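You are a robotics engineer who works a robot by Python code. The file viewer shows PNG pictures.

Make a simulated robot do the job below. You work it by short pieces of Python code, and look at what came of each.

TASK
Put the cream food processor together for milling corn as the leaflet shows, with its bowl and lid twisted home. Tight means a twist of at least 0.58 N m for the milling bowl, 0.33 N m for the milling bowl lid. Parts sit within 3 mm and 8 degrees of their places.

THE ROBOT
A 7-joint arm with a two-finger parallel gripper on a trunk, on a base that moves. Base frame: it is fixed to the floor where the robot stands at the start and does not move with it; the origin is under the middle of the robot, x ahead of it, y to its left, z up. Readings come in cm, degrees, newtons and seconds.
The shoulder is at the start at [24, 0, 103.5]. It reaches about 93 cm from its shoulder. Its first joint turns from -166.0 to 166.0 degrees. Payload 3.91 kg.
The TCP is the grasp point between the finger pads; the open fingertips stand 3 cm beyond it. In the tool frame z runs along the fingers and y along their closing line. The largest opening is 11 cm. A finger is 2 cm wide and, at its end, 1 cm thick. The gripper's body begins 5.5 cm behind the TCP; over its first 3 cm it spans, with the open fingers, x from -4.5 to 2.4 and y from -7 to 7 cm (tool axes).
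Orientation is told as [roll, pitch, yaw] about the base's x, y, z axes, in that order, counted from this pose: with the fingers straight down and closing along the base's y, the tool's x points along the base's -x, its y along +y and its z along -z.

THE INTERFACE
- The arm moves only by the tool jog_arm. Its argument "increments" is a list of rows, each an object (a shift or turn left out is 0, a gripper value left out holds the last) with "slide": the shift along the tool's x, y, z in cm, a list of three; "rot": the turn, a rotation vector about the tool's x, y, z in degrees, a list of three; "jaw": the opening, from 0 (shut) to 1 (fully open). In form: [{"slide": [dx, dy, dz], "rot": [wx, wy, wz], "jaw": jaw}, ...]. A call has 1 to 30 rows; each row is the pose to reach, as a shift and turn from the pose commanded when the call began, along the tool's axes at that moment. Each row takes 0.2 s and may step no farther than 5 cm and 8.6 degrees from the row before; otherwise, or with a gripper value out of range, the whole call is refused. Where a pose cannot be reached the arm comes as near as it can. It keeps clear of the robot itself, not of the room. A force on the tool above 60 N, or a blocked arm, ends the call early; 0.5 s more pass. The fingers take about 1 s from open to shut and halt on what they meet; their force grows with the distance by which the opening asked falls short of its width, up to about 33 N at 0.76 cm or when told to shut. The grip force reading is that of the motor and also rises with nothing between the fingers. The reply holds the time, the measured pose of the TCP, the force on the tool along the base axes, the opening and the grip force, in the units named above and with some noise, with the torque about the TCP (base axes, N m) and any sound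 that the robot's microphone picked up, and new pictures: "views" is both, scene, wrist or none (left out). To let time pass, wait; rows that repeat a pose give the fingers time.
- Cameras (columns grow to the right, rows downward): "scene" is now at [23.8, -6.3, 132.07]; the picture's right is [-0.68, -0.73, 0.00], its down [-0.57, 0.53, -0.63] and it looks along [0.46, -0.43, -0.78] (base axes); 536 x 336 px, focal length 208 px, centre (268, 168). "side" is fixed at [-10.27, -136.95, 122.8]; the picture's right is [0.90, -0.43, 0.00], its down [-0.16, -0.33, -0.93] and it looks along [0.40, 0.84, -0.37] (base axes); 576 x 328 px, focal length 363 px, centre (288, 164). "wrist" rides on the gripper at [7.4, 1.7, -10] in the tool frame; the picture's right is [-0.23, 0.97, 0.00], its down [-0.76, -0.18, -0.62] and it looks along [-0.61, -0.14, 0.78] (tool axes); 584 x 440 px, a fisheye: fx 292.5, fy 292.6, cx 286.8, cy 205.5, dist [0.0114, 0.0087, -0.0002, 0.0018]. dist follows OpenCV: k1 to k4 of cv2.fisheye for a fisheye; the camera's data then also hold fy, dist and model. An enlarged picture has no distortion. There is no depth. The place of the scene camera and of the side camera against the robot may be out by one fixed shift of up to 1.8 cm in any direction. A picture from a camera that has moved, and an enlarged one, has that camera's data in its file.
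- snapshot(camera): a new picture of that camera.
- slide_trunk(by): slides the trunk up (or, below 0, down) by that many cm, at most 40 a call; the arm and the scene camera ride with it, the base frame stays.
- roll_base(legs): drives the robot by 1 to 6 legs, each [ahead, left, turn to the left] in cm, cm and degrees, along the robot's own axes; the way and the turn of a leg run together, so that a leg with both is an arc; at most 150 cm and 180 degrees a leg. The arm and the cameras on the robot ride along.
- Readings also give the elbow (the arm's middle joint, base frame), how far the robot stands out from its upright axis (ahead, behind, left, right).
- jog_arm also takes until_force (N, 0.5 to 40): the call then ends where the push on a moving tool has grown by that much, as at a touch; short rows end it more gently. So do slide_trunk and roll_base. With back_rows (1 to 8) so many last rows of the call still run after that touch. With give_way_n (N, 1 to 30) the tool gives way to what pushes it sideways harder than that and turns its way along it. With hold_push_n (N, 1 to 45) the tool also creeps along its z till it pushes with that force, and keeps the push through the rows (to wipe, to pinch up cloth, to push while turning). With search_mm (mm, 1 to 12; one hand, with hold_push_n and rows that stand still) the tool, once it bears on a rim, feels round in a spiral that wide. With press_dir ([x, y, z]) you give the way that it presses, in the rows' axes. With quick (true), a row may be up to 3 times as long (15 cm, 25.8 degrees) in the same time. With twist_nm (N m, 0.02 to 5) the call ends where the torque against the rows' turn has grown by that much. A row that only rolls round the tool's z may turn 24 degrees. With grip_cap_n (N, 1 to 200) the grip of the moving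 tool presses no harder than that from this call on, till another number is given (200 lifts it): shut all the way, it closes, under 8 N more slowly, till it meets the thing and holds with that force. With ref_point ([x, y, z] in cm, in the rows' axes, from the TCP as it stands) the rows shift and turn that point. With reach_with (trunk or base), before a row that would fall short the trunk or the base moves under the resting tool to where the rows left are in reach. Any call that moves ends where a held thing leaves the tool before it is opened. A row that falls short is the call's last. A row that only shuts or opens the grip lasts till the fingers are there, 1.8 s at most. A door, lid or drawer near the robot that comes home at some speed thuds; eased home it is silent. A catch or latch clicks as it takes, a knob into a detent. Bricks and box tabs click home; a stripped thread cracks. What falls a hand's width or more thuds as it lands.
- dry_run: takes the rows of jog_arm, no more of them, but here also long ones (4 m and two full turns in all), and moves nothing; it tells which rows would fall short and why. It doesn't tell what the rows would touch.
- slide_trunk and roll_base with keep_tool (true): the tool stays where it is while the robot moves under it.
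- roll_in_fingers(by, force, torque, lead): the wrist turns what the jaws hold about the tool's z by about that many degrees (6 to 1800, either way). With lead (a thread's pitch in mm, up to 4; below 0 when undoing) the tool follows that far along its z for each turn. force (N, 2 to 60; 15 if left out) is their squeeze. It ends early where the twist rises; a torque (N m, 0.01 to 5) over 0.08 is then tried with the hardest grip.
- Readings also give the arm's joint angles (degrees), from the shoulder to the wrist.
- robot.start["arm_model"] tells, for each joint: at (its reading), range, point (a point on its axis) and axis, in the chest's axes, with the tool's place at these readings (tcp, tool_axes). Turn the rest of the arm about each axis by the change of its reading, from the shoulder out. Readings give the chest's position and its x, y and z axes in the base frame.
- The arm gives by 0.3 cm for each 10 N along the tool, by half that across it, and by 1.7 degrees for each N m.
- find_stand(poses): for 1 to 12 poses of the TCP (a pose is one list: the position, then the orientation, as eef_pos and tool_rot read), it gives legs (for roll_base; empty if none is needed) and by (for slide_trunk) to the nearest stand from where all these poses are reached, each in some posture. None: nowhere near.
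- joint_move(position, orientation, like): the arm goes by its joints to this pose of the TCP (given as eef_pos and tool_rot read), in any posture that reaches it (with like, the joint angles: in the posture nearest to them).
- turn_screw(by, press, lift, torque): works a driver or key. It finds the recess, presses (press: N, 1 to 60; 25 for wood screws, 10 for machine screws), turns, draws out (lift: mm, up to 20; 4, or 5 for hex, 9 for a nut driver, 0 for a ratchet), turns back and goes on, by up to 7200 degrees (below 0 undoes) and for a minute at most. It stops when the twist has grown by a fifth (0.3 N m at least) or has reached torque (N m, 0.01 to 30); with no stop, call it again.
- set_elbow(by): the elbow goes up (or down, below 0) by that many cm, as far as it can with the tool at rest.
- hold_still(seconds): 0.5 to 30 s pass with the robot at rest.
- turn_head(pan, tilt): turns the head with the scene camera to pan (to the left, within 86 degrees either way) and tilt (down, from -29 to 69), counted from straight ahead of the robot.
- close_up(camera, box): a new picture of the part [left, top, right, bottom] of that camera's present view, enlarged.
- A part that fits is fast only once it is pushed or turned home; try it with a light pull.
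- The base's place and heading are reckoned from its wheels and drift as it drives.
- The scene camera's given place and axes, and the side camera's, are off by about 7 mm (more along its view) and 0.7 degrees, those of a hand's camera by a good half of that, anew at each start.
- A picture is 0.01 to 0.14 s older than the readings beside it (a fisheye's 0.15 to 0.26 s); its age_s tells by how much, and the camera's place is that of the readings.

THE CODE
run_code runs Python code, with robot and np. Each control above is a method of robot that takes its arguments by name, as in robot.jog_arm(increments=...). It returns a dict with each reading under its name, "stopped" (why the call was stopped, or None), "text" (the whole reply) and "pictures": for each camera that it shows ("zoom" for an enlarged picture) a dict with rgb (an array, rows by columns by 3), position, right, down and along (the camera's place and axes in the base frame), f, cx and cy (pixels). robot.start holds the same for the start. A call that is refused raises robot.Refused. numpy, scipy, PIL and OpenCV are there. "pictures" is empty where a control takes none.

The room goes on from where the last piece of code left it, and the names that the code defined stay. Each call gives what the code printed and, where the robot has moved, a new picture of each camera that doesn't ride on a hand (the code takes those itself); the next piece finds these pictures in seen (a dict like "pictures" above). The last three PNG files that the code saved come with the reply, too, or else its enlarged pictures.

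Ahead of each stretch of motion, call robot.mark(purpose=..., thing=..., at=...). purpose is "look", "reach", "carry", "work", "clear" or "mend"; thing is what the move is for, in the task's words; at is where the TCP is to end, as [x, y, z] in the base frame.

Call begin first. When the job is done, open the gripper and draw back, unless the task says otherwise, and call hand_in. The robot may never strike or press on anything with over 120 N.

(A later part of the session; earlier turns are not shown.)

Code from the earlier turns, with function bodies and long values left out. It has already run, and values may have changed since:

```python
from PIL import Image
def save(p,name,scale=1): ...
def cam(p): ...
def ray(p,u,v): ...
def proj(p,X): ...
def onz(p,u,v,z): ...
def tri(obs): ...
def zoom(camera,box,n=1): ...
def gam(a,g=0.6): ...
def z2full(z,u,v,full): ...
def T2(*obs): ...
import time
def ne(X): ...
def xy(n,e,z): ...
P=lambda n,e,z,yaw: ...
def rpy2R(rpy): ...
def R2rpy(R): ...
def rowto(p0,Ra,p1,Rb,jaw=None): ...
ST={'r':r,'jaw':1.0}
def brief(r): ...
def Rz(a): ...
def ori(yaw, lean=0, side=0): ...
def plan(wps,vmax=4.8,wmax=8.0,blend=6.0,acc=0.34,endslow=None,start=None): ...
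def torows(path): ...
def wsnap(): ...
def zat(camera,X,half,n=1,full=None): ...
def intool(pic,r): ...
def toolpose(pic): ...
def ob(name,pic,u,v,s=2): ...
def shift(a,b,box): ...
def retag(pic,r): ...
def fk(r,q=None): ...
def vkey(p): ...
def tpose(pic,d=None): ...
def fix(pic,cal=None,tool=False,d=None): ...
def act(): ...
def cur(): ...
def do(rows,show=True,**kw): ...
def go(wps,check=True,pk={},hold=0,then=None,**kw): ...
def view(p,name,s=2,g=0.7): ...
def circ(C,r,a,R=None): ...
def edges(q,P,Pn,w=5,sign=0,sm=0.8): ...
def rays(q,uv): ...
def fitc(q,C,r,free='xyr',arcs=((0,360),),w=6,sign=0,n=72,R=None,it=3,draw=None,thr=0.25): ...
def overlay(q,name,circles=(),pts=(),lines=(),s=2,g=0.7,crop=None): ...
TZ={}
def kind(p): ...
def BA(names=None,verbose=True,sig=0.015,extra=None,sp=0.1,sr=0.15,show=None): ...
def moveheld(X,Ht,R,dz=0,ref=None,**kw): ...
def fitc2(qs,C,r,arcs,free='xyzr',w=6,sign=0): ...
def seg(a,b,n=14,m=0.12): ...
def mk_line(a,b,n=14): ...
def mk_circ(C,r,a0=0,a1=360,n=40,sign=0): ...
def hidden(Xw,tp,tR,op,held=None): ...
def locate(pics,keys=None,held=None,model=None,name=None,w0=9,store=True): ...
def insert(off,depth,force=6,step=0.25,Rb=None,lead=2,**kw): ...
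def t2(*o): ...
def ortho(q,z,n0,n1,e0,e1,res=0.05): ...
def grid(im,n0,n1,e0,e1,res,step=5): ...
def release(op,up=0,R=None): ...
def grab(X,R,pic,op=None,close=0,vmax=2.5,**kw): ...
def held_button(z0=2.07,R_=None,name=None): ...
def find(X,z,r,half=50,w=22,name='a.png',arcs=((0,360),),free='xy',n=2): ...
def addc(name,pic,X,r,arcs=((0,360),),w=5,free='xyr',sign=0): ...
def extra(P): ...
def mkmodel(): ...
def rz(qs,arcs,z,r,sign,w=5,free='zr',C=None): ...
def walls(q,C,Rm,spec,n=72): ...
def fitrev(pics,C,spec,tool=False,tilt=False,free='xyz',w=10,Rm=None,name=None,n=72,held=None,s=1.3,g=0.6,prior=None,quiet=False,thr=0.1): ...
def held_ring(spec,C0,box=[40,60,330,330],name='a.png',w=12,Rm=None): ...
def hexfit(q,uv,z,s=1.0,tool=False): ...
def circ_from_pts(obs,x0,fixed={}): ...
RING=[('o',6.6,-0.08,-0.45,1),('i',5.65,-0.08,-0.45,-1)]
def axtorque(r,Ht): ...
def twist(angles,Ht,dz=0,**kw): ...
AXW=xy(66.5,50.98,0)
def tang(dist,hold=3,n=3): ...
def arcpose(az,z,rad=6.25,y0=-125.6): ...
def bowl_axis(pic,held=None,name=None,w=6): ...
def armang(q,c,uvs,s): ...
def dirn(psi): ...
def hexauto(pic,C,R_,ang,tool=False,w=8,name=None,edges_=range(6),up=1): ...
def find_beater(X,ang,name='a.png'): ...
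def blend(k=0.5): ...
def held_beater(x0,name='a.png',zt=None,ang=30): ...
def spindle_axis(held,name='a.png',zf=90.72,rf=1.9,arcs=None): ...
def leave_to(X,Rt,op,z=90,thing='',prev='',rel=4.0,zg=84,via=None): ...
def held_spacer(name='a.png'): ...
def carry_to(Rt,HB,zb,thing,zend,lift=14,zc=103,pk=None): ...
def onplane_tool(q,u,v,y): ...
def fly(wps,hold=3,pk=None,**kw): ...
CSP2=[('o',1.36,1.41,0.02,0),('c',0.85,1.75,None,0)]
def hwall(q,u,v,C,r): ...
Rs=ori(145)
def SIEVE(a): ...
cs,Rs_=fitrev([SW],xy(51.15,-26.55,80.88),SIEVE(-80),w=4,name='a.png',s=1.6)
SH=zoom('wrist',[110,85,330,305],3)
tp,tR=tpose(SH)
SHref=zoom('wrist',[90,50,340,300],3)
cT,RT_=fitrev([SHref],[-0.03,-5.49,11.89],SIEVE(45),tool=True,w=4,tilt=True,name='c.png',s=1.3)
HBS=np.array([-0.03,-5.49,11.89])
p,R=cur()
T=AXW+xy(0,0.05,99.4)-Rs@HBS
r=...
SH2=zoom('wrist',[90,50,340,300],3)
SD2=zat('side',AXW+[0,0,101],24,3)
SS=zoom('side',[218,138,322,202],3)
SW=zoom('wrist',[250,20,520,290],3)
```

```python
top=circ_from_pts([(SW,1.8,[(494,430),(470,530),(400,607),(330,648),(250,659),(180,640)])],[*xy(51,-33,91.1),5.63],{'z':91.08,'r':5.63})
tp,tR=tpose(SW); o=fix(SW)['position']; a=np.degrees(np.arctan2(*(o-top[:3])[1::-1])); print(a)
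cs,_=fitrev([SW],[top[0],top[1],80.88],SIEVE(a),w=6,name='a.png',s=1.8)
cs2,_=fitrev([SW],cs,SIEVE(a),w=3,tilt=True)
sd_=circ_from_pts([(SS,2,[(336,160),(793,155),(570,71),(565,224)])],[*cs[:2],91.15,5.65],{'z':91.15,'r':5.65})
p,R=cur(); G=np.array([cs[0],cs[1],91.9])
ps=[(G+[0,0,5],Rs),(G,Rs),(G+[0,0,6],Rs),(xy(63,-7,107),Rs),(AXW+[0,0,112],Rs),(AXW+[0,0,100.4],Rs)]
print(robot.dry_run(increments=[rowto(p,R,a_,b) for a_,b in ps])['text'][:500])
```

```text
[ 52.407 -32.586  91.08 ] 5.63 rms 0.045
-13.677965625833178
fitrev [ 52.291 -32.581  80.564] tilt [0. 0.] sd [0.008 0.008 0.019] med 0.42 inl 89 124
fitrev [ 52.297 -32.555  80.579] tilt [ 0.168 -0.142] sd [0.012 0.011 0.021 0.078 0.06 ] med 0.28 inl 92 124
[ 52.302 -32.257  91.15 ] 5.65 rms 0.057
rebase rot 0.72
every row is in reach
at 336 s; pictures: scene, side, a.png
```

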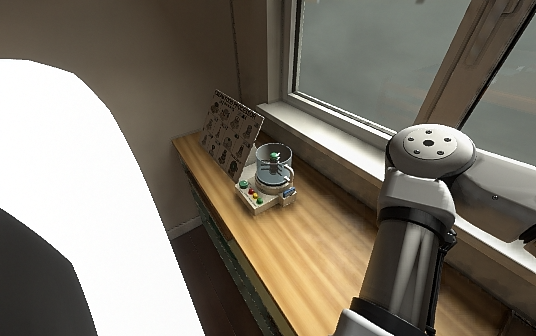

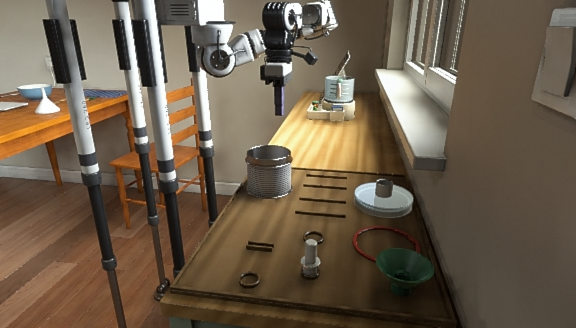

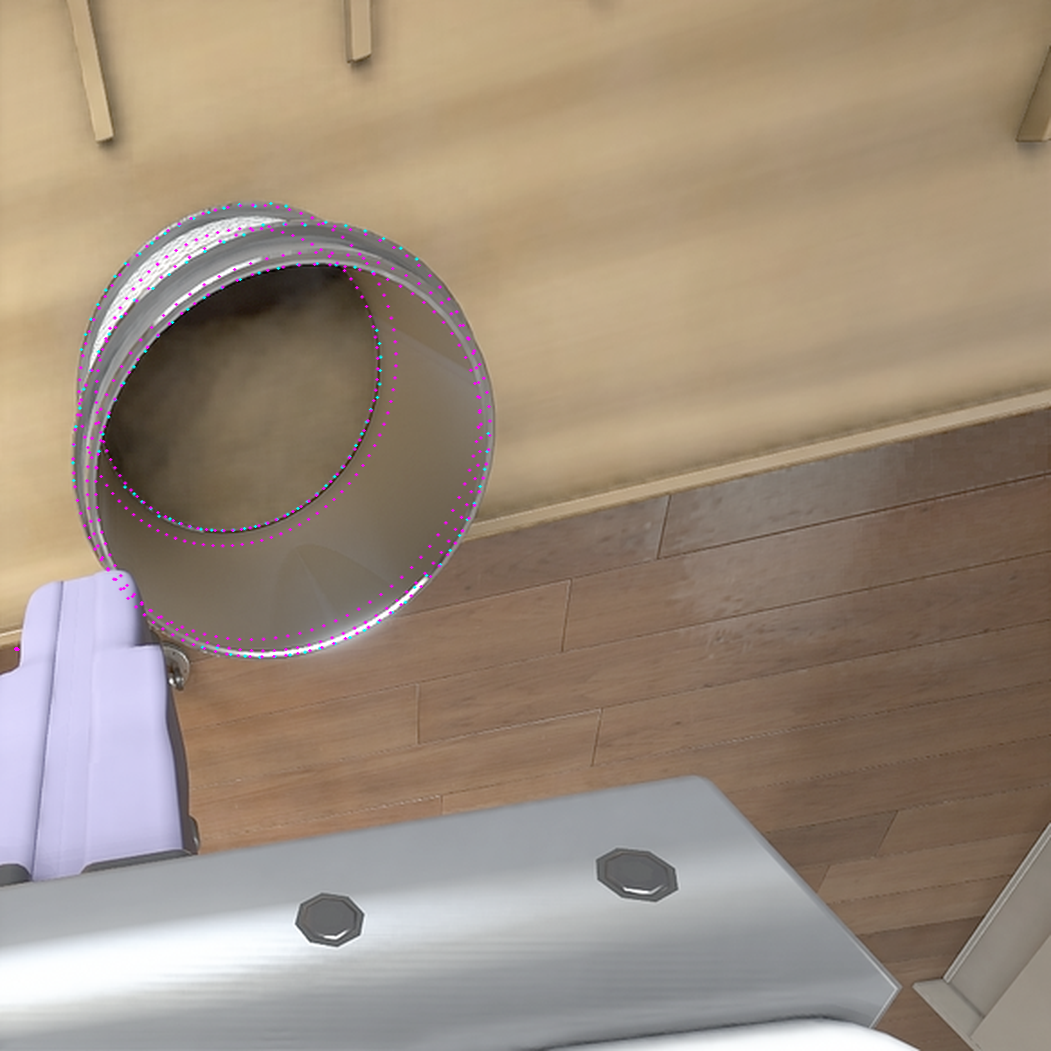

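```python
G=xy(52.3,-32.5,91.9)
robot.mark(purpose='mend',thing='sieve drum',at=list(G))
ST['jaw']=0.0
r=go([(G+[0,0,5.5],Rs,7.0),(G,Rs,7.0)],pk=dict(vmax=3.0,blend=3,acc=0.34,endslow=0.3),then=9.6)
SI=zoom('wrist',[150,50,410,310],3); view(SI,'a.png',1.8,0.8)
r=robot.hold_still(seconds=0.5) if False else None
view(zat('side',G,22,3),'b.png',1.6,0.8)
```

```text
t=342.0 ne=[ 52.31 -32.48  91.97] rot=[-0.1, -0.3, 144.9] F=[-1.7, -1.9, -0.8] M=[0.3, -0.16, -0.02] open=8.87 grip=0.1 q=[-18.2, 103.9, 94.1, 135.4, 82.8, 77.3, -115.6] elb=[ 65.   1. 120.] chz=111.41 stop=None ["joints allow a turn about the tool's z of: [280.0, -60.0]"]
at 344 s; pictures: scene, side, a.png, b.png
```

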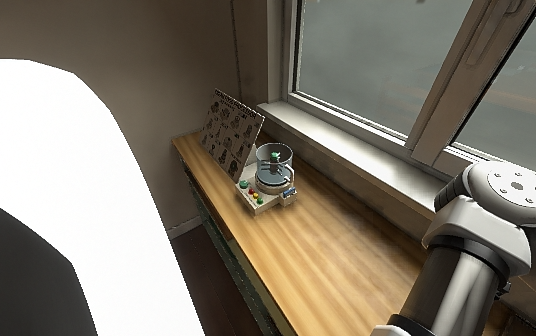

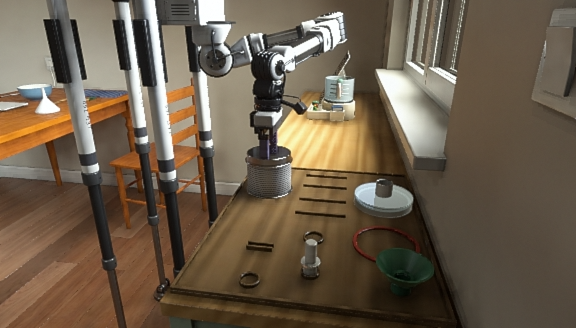

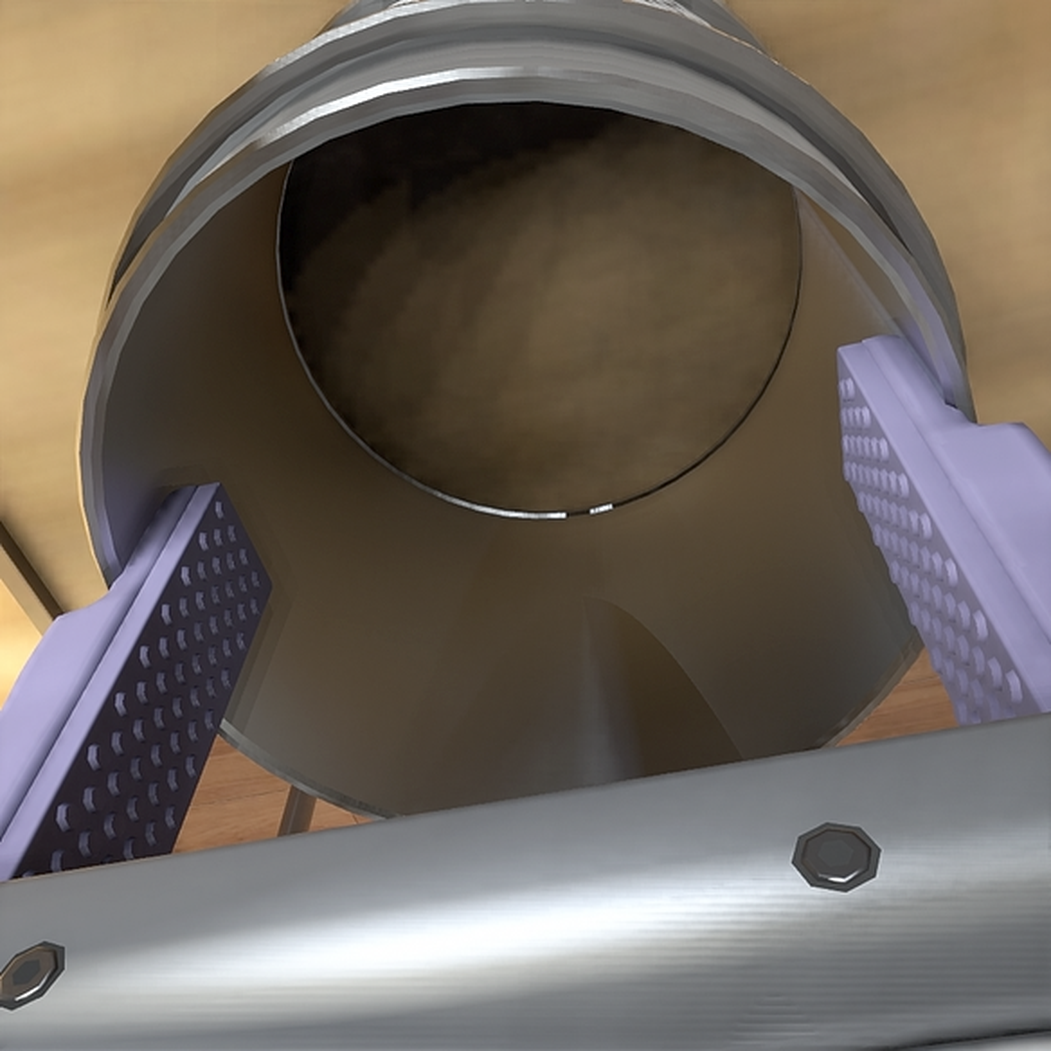

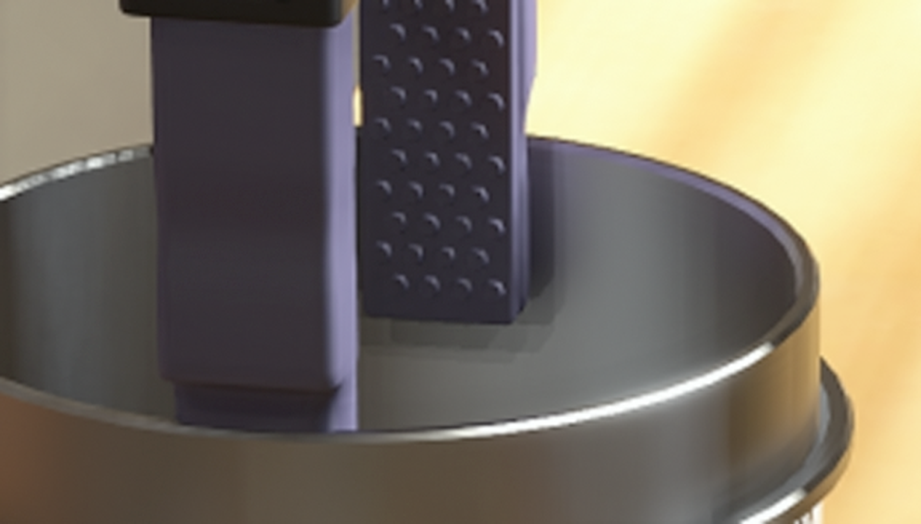

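```python
SIref=zoom('wrist',[130,20,430,320],3)
robot.mark(purpose='carry',thing='sieve drum',at=list(AXW+[0,0,100.4]))
p,R=cur()
rows=[dict(rowto(p,R,p+[0,0,dz],R),jaw=10.2/11) for dz in (0.1,0.35,0.7,1.1,1.4,1.5,1.5,1.5,1.5)]
r=do(rows)
SI2=zoom('wrist',[130,20,430,320],3)
a_=SIref['rgb'].astype(float); b_=SI2['rgb'].astype(float)
Image.fromarray(np.hstack([a_,b_]).astype(np.uint8)).save('a.png')
view(zoom('side',[218,138,322,202],3),'b.png',2,0.7)
```

```text
t=352.9 ne=[ 52.348 -32.551  93.1  ] rot=[-0.1, -0.3, 145.0] F=[-0.5, -0.6, -9.5] M=[0.02, -0.02, 0.03] open=8.97 grip=0.1 q=[-18.6, 104.7, 92.1, 135.1, 80.8, 78.2, -115.2] elb=[ 64.   1. 121.] chz=111.47 stop=None ['mean force: [0.03, -0.03, -8.87]', "joints allow a turn about the tool's z of: [280.0, -60.0]"]
at 354 s; pictures: scene, side, a.png, b.png
```

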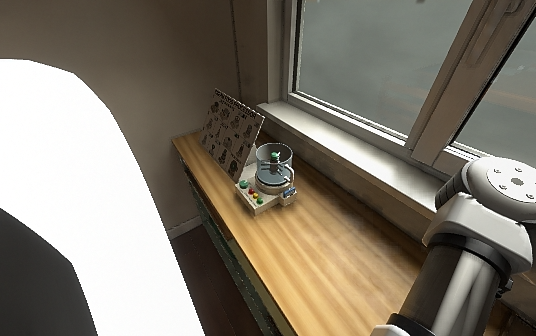

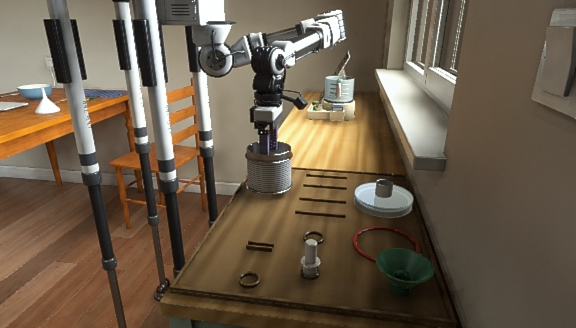

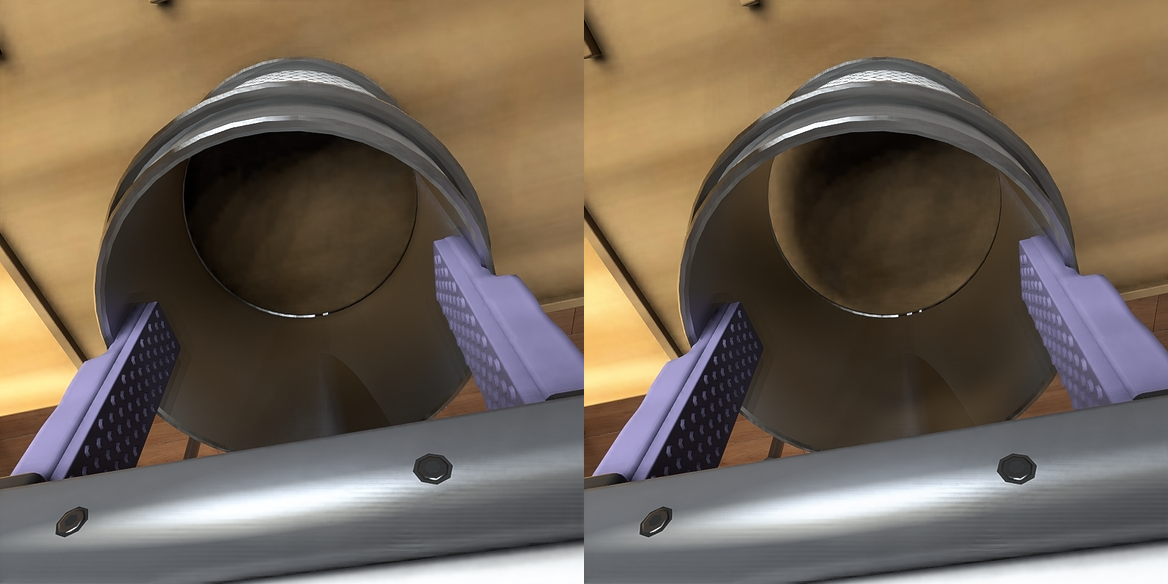

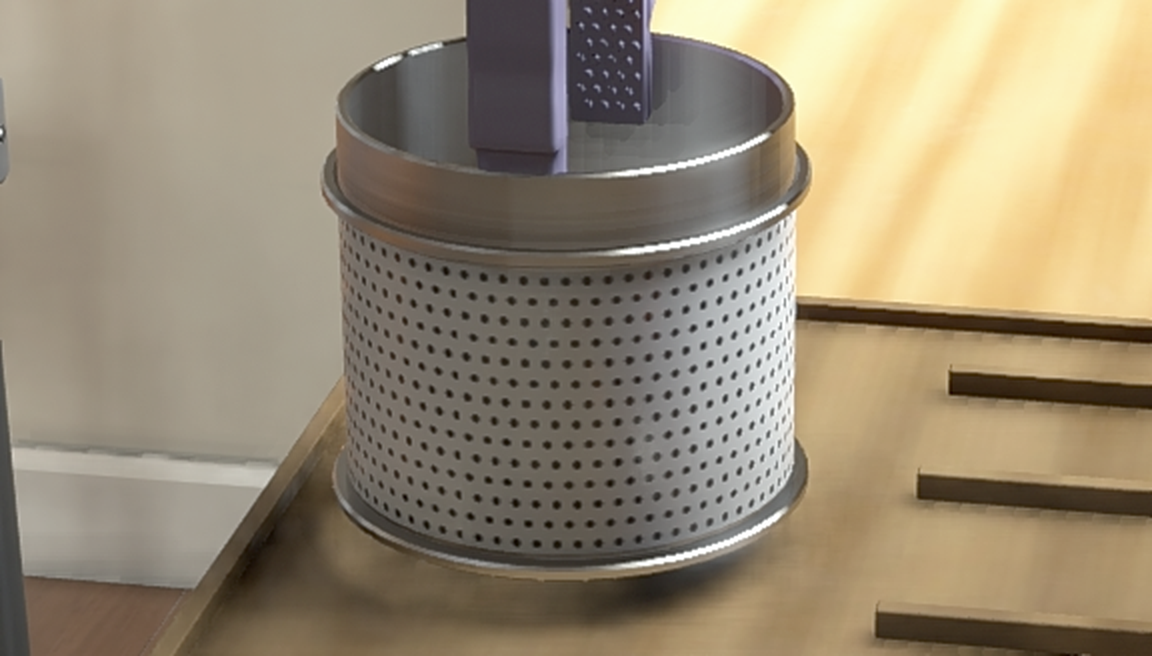

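```python
def SIEVE2(a):
    return [('c',5.63,10.2,None,0,((a+75,a+105),(a-105,a-75),(a+150,a+170))),('c',5.39,10.22,None,0,((a-60,a+60),)),('c',6.08,8.27,None,0,((a-55,a+55),)),('c',6.08,0.1,None,0,((a-30,a+30),)),('c',5.42,0.04,None,0,((a+180-95,a+180+95),))]
SI3=zoom('wrist',[150,30,410,290],3)
for pic in (SIref,SI2,SI3):
    cT,RT_=fitrev([pic],[0,0,11.0],SIEVE2(-13),tool=True,w=7,tilt=False)
    cT,RT_=fitrev([pic],cT,SIEVE2(-13),tool=True,w=3,tilt=True,name='a.png',s=1.8)
print(cT,RT_[:,2], act()[1]@RT_[:,2])
```

```text
fitrev [-0.029  0.059 10.883] tilt [0. 0.] sd [0.003 0.005 0.015] med 0.77 inl 60 100
fitrev [ 0.023  0.086 10.853] tilt [-0.294  0.263] sd [0.008 0.006 0.017 0.051 0.04 ] med 0.55 inl 67 100
fitrev [-0.037  0.023 11.039] tilt [0. 0.] sd [0.005 0.006 0.015] med 0.8 inl 54 100
fitrev [ 0.039  0.065 10.939] tilt [-0.256  0.391] sd [0.006 0.008 0.015 0.052 0.034] med 0.49 inl 72 100
fitrev [ 0.006  0.036 10.983] tilt [0. 0.] sd [0.004 0.006 0.014] med 0.86 inl 57 100
fitrev [ 0.046  0.062 10.945] tilt [-0.24   0.418] sd [0.005 0.007 0.013 0.044 0.031] med 0.56 inl 68 100
[ 0.046  0.062 10.945] [-0.007 -0.004 -1.   ] [-0.001  0.003  1.   ]
at 358 s; pictures: a.png
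```

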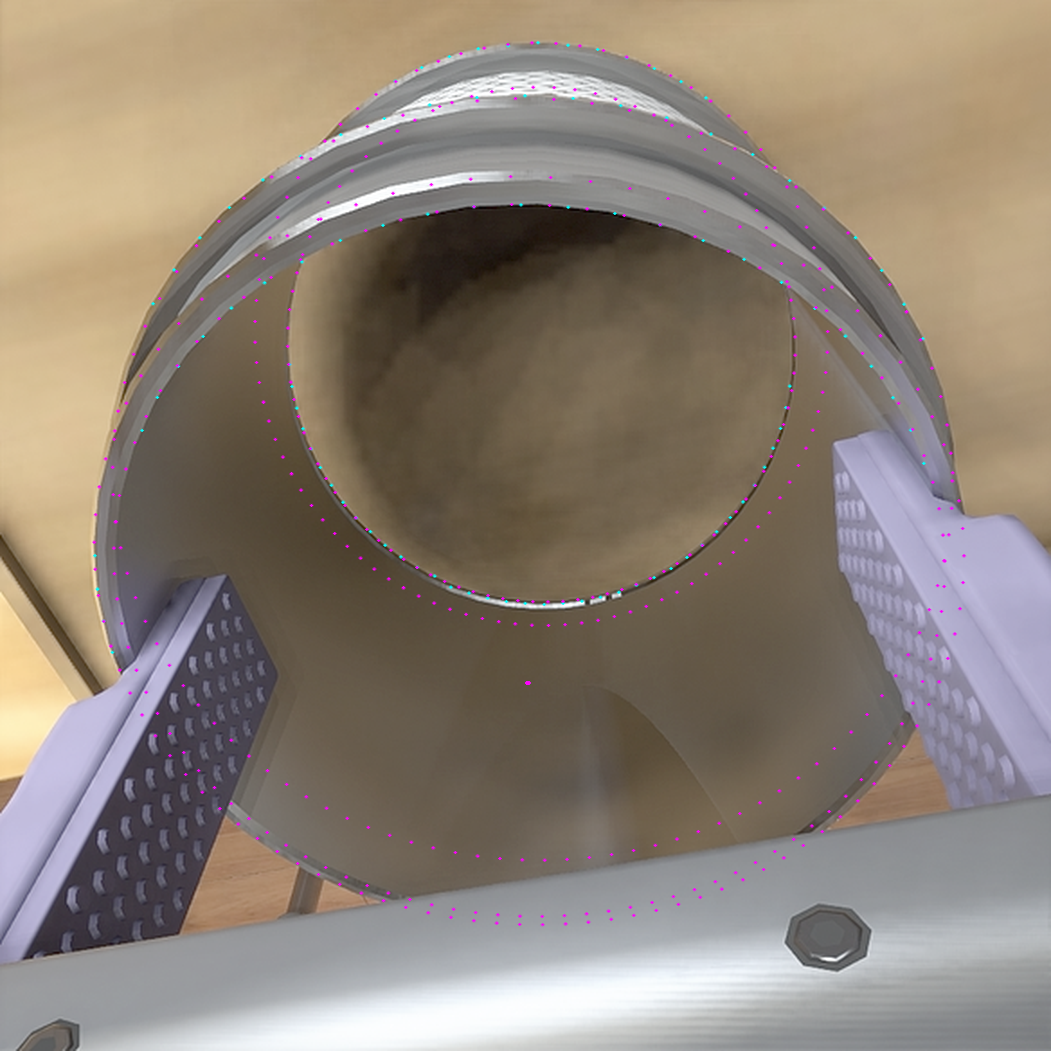

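```python
NOJAW=[True]
def torows(path):
    p0,Ra=cur(); rows=[rowto(p0,Ra,p,R,j) for p,R,j in path]
    if NOJAW[0]:
        for w in rows: w.pop('jaw',None)
    return rows
HBS=np.array([0.04,0.05,10.95])
p,R=cur(); T=AXW+xy(0,0.05,99.25)-R@HBS; print(ne(T))
r=fly([(p+xy(0.5,0,6),R,None),(xy(63.5,-9,107),R,None),(T+xy(-0.6,-16,1.8),R,None),(T+[0,0,1.6],R,None),(T,R,None)],hold=0,pk=dict(vmax=4.2,blend=6,acc=0.25,endslow=0.2))
time.sleep(0.5)
SI4=zoom('wrist',[150,30,410,290],3); view(SI4,'a.png',1.8,0.8)
SD2=zat('side',AXW+[0,0,103],26,3); view(SD2,'b.png',2,0.8)
SC2=zat('scene',AXW+[0,0,100],24,3); view(SC2,'c.png',2,0.8)
```

```text
[ 66.46  51.08 110.2 ]
t=367.2 ne=[ 66.466  51.142 110.05 ] rot=[-0.1, -0.3, 145.0] F=[0.7, -0.3, -8.5] M=[-0.01, 0.04, 0.04] open=8.97 grip=0.1 q=[-74.9, 105.0, 85.6, 33.0, 85.5, 105.0, 41.0] elb=[ 43.  26. 121.] chz=111.52 stop=None ["joints allow a turn about the tool's z of: [130.0, -210.0]"]
at 370 s; pictures: scene, side, a.png, b.png, c.png
```

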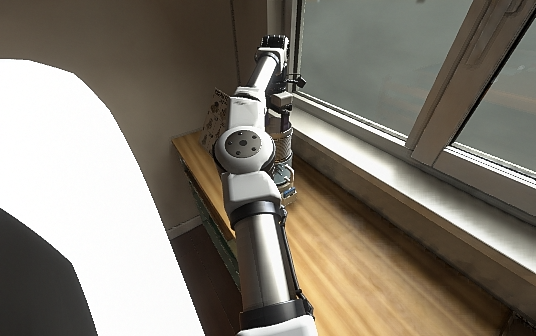

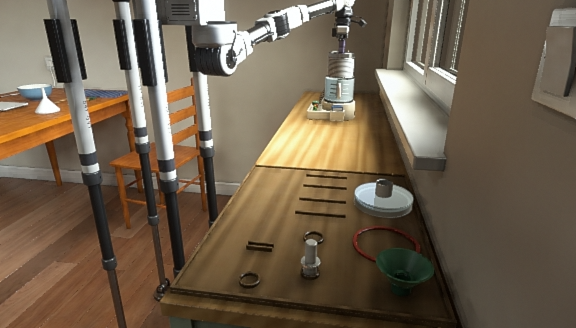

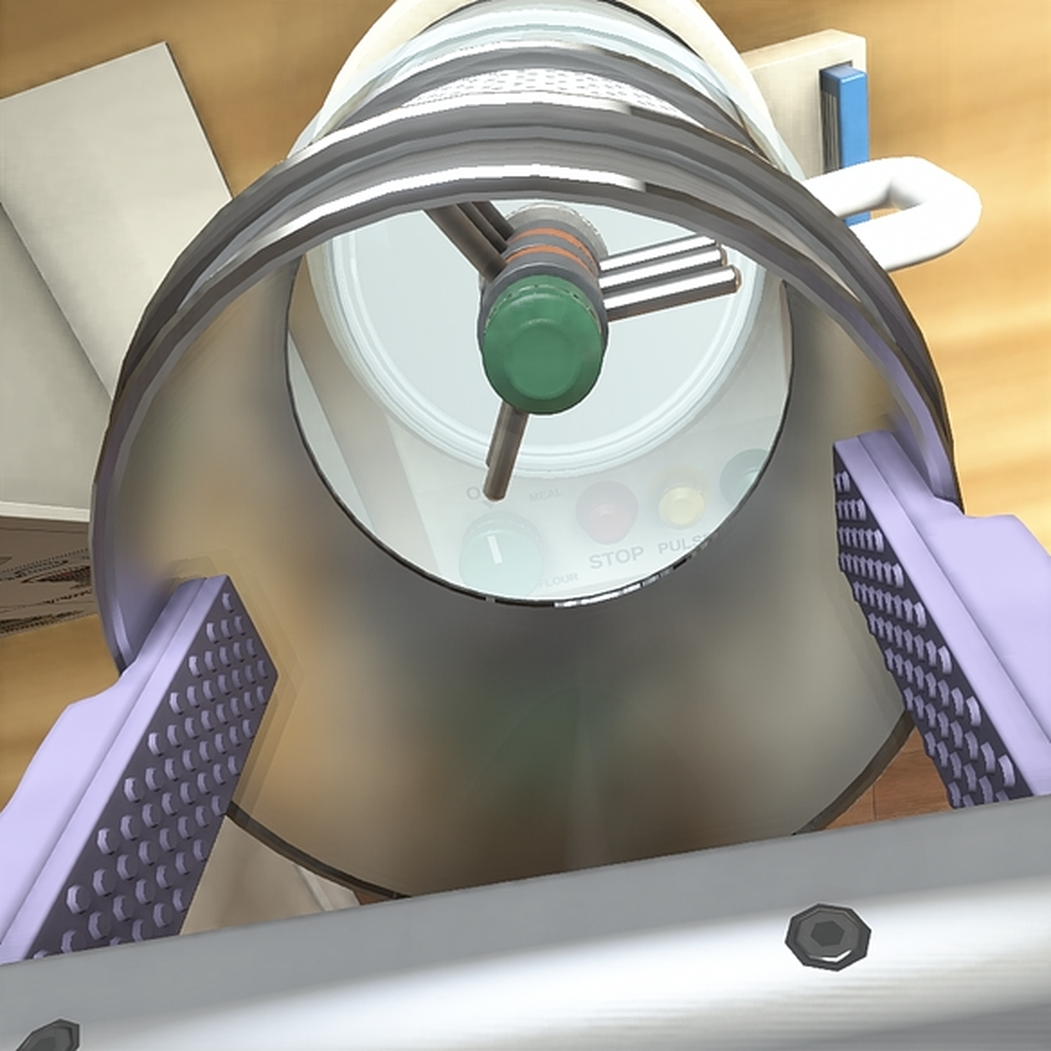

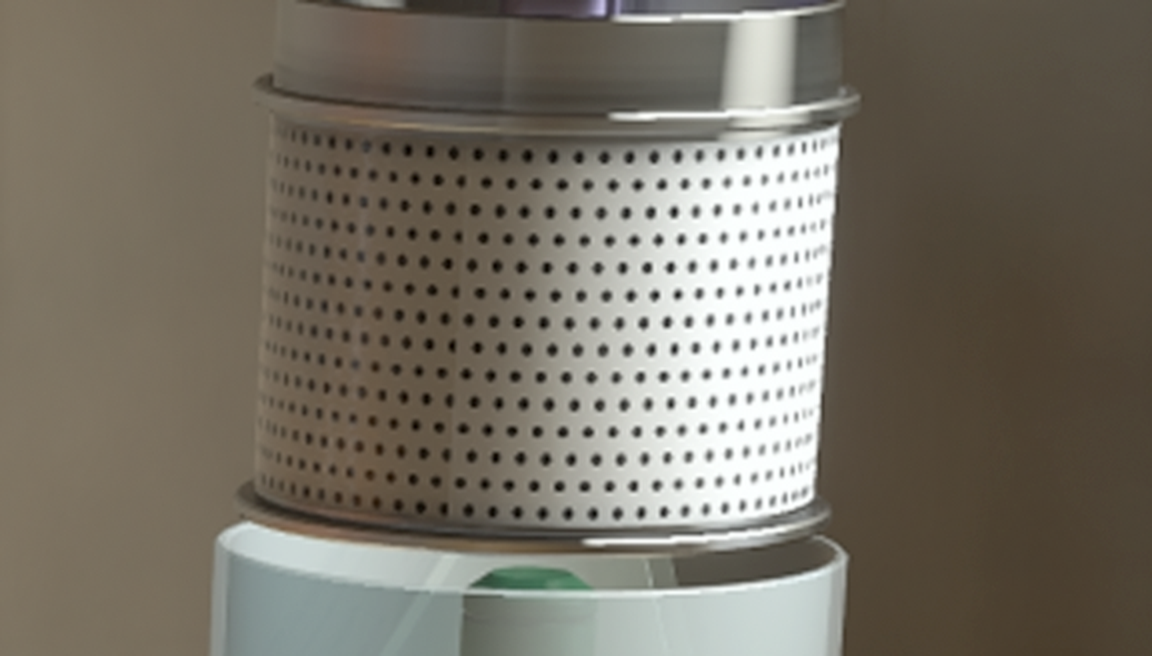

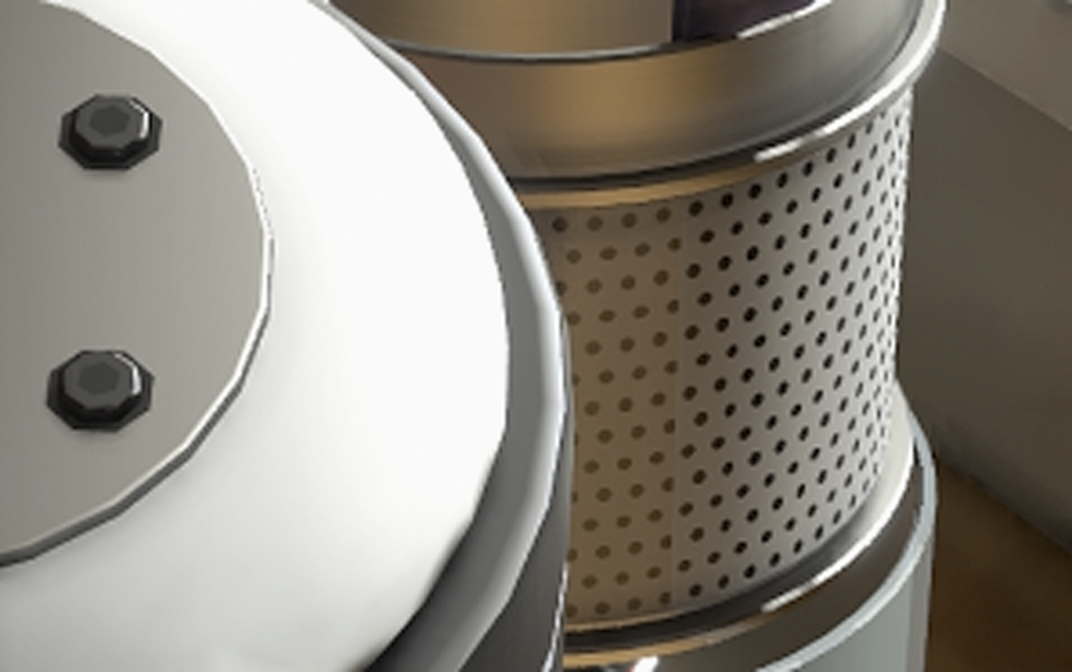

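```python
tp,tR=tpose(SI4)
cT,RT_=fitrev([SI4],HBS,SIEVE2(-13),tool=True,w=4,tilt=True); sb=tp+tR@cT; print('sieve bottom',ne(sb),'axis',ne(tR@RT_[:,2]))
CW=zat('wrist',AXW+[0,0,97],28,3)
ck,_=fitrev([CW],AXW+xy(0,0.05,95.92),CSP2,w=12,free='xy',name='a.png')
TW=zoom('wrist',[210,10,360,110],3); q=fix(TW)
overlay(q,'b.png',[(ck*[1,1,0]+[0,0,98.28],6.45,None),(ck*[1,1,0]+[0,0,98.28],6.22,None),(sb+[0,0,0.1],6.08,None)],s=2,g=1.3)
q=fix(SC2)
overlay(q,'c.png',[(ck*[1,1,0]+[0,0,98.28],6.45,None),(sb+[0,0,0.15],6.08,None)],s=2,g=0.8)
```

```text
fitrev [ 0.094  0.031 10.97 ] tilt [-0.11   0.445] sd [0.006 0.005 0.012 0.042 0.032] med 0.28 inl 80 100
sieve bottom [66.442 51.028 99.085] axis [-0.003  0.001  1.   ]
fitrev [66.427 50.984 95.92 ] tilt [0. 0.] sd [0.001 0.002] med 1.01 inl 70 142
at 373 s; pictures: a.png, b.png, c.png
```

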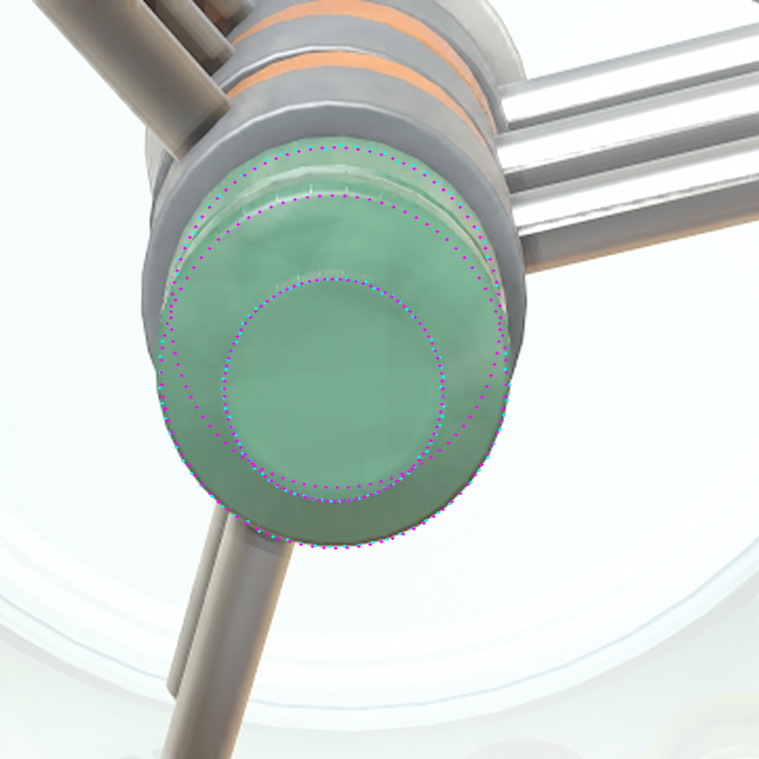

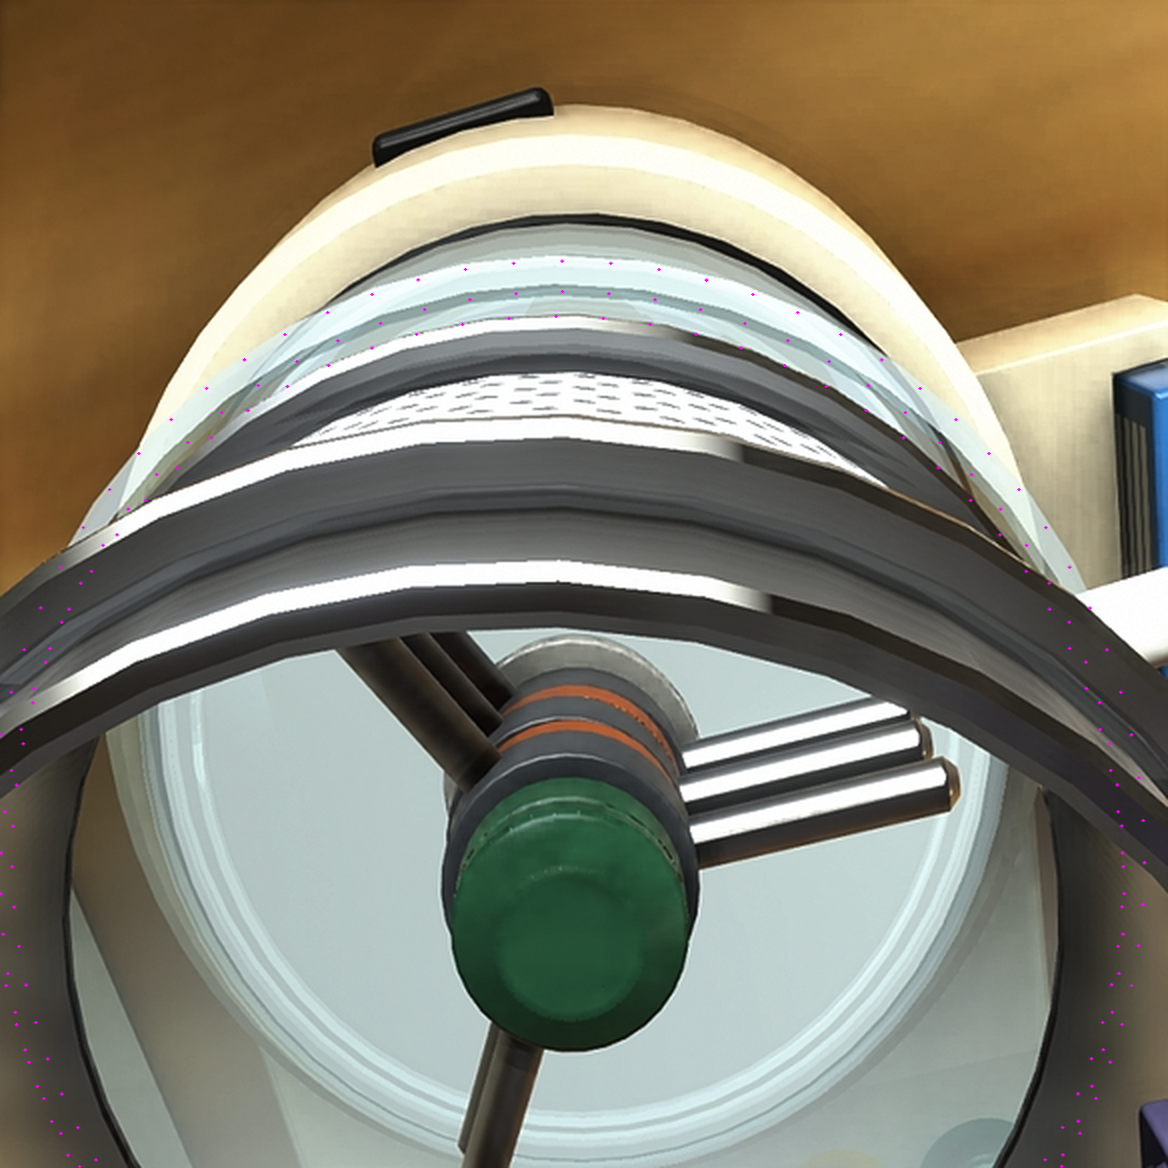

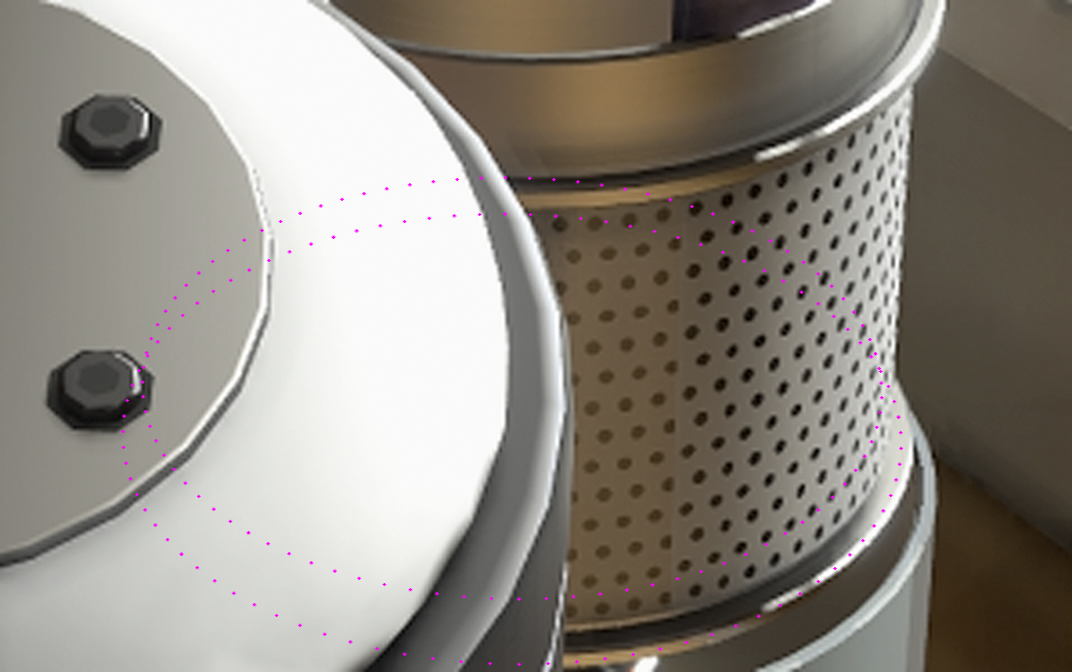

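```python
p,R=cur(); off=xy(0.03,-0.03,0)
rows=[rowto(p,R,p+off-[0,0,dz],R) for dz in (0.25,0.6,1.0,1.35)]
for w in rows: w.pop('jaw',None)
r=do(rows)
if r['ft_force'][2]<-6.5:
    p,R=cur()
    rows=[rowto(p,R,p-[0,0,dz],R) for dz in (0.6,1.5,2.6,3.7,4.8,5.8,6.6,7.2,7.7,8.1,8.4,8.6)]
    for w in rows: w.pop('jaw',None)
    r=do(rows)
tp,tR=act(); print('bottom',ne(tp+tR@cT))
view(zat('side',AXW+[0,0,95],26,3),'b.png',2,0.8)
view(zoom('wrist',[150,30,410,290],3),'a.png',1.6,0.8)
```

```text
t=376.8 ne=[ 66.58   51.259 108.74 ] rot=[-0.1, -0.3, 145.0] F=[-0.2, -0.3, -9.7] M=[0.01, -0.01, 0.01] open=8.97 grip=0.0 q=[-76.3, 103.9, 85.6, 35.8, 85.5, 103.8, 39.5] elb=[ 42.  26. 120.] chz=111.52 stop=None ["joints allow a turn about the tool's z of: [130.0, -210.0]"]
t=379.6 ne=[ 66.42   51.208 100.59 ] rot=[-0.1, -0.2, 145.0] F=[-0.2, 1.4, -1.2] M=[-0.12, -0.31, -0.03] open=8.97 grip=0.0 q=[-80.9, 97.4, 87.2, 45.7, 86.9, 97.2, 35.0] elb=[ 39.  28. 116.] chz=111.61 stop=None ["joints allow a turn about the tool's z of: [130.0, -200.0]"]
bottom [66.499 51.221 89.551]
at 381 s; pictures: scene, side, b.png, a.png
```

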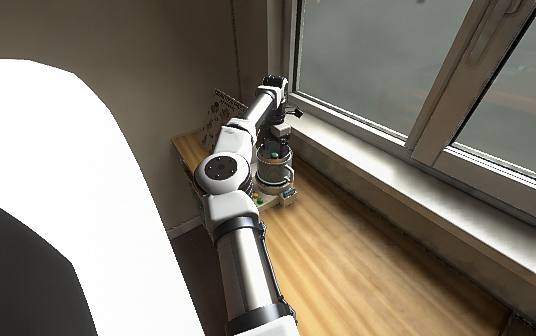

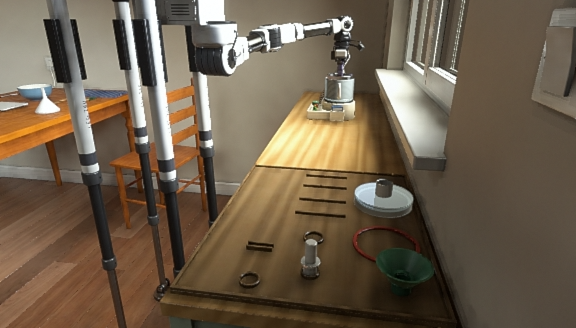

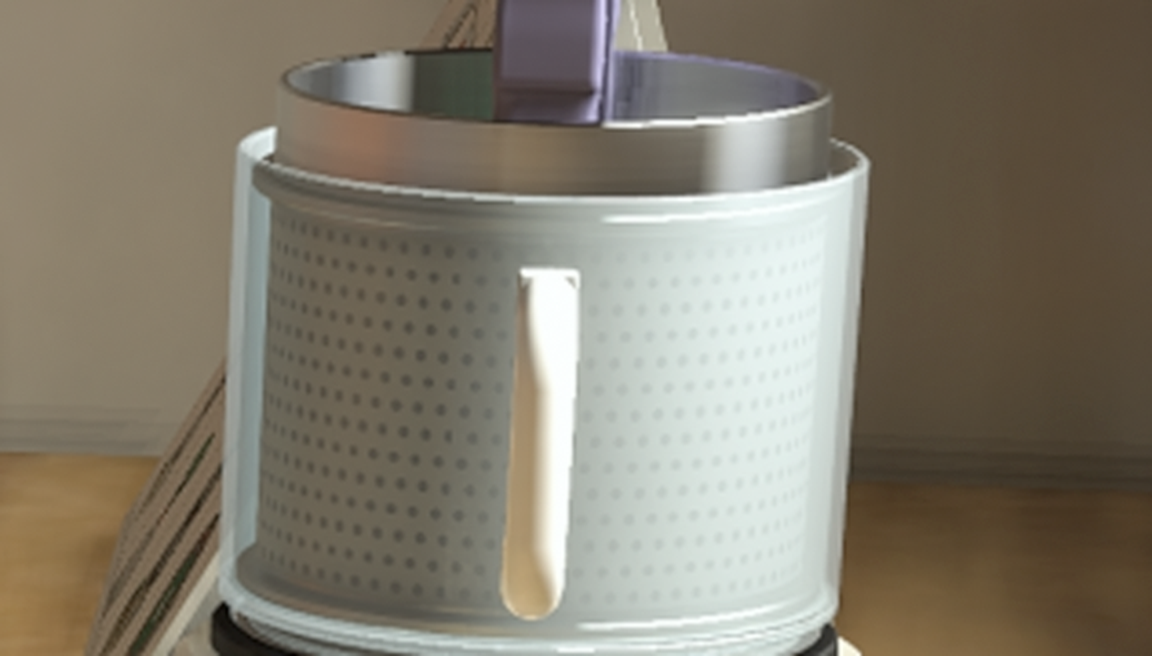

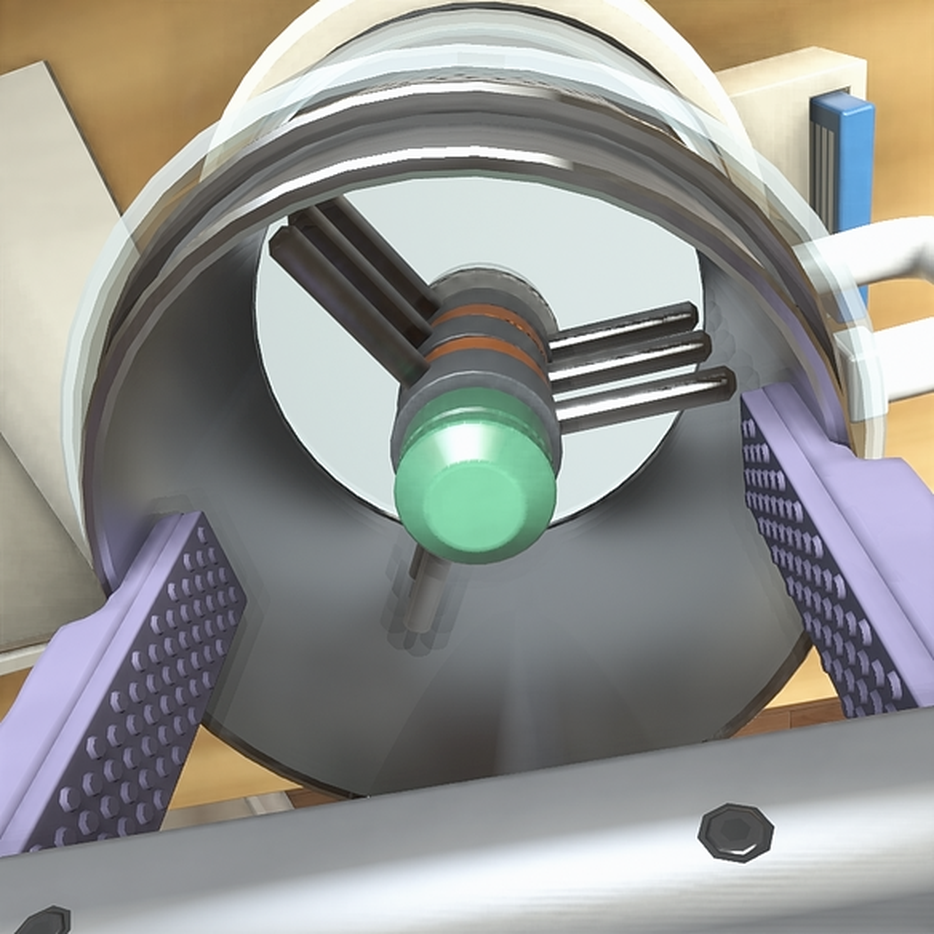

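```python
RG=zoom('side',[345,218,429,266],3); view(RG,'a.png',2,0.6)
view(TZ['ring'],'b.png',2,0.6)
view(TZ['lid'],'c.png',2,0.6)
print(RING)
```

```text
[('o', 6.6, -0.08, -0.45, 1), ('i', 5.65, -0.08, -0.45, -1)]
at 383 s; pictures: a.png, b.png, c.png
```

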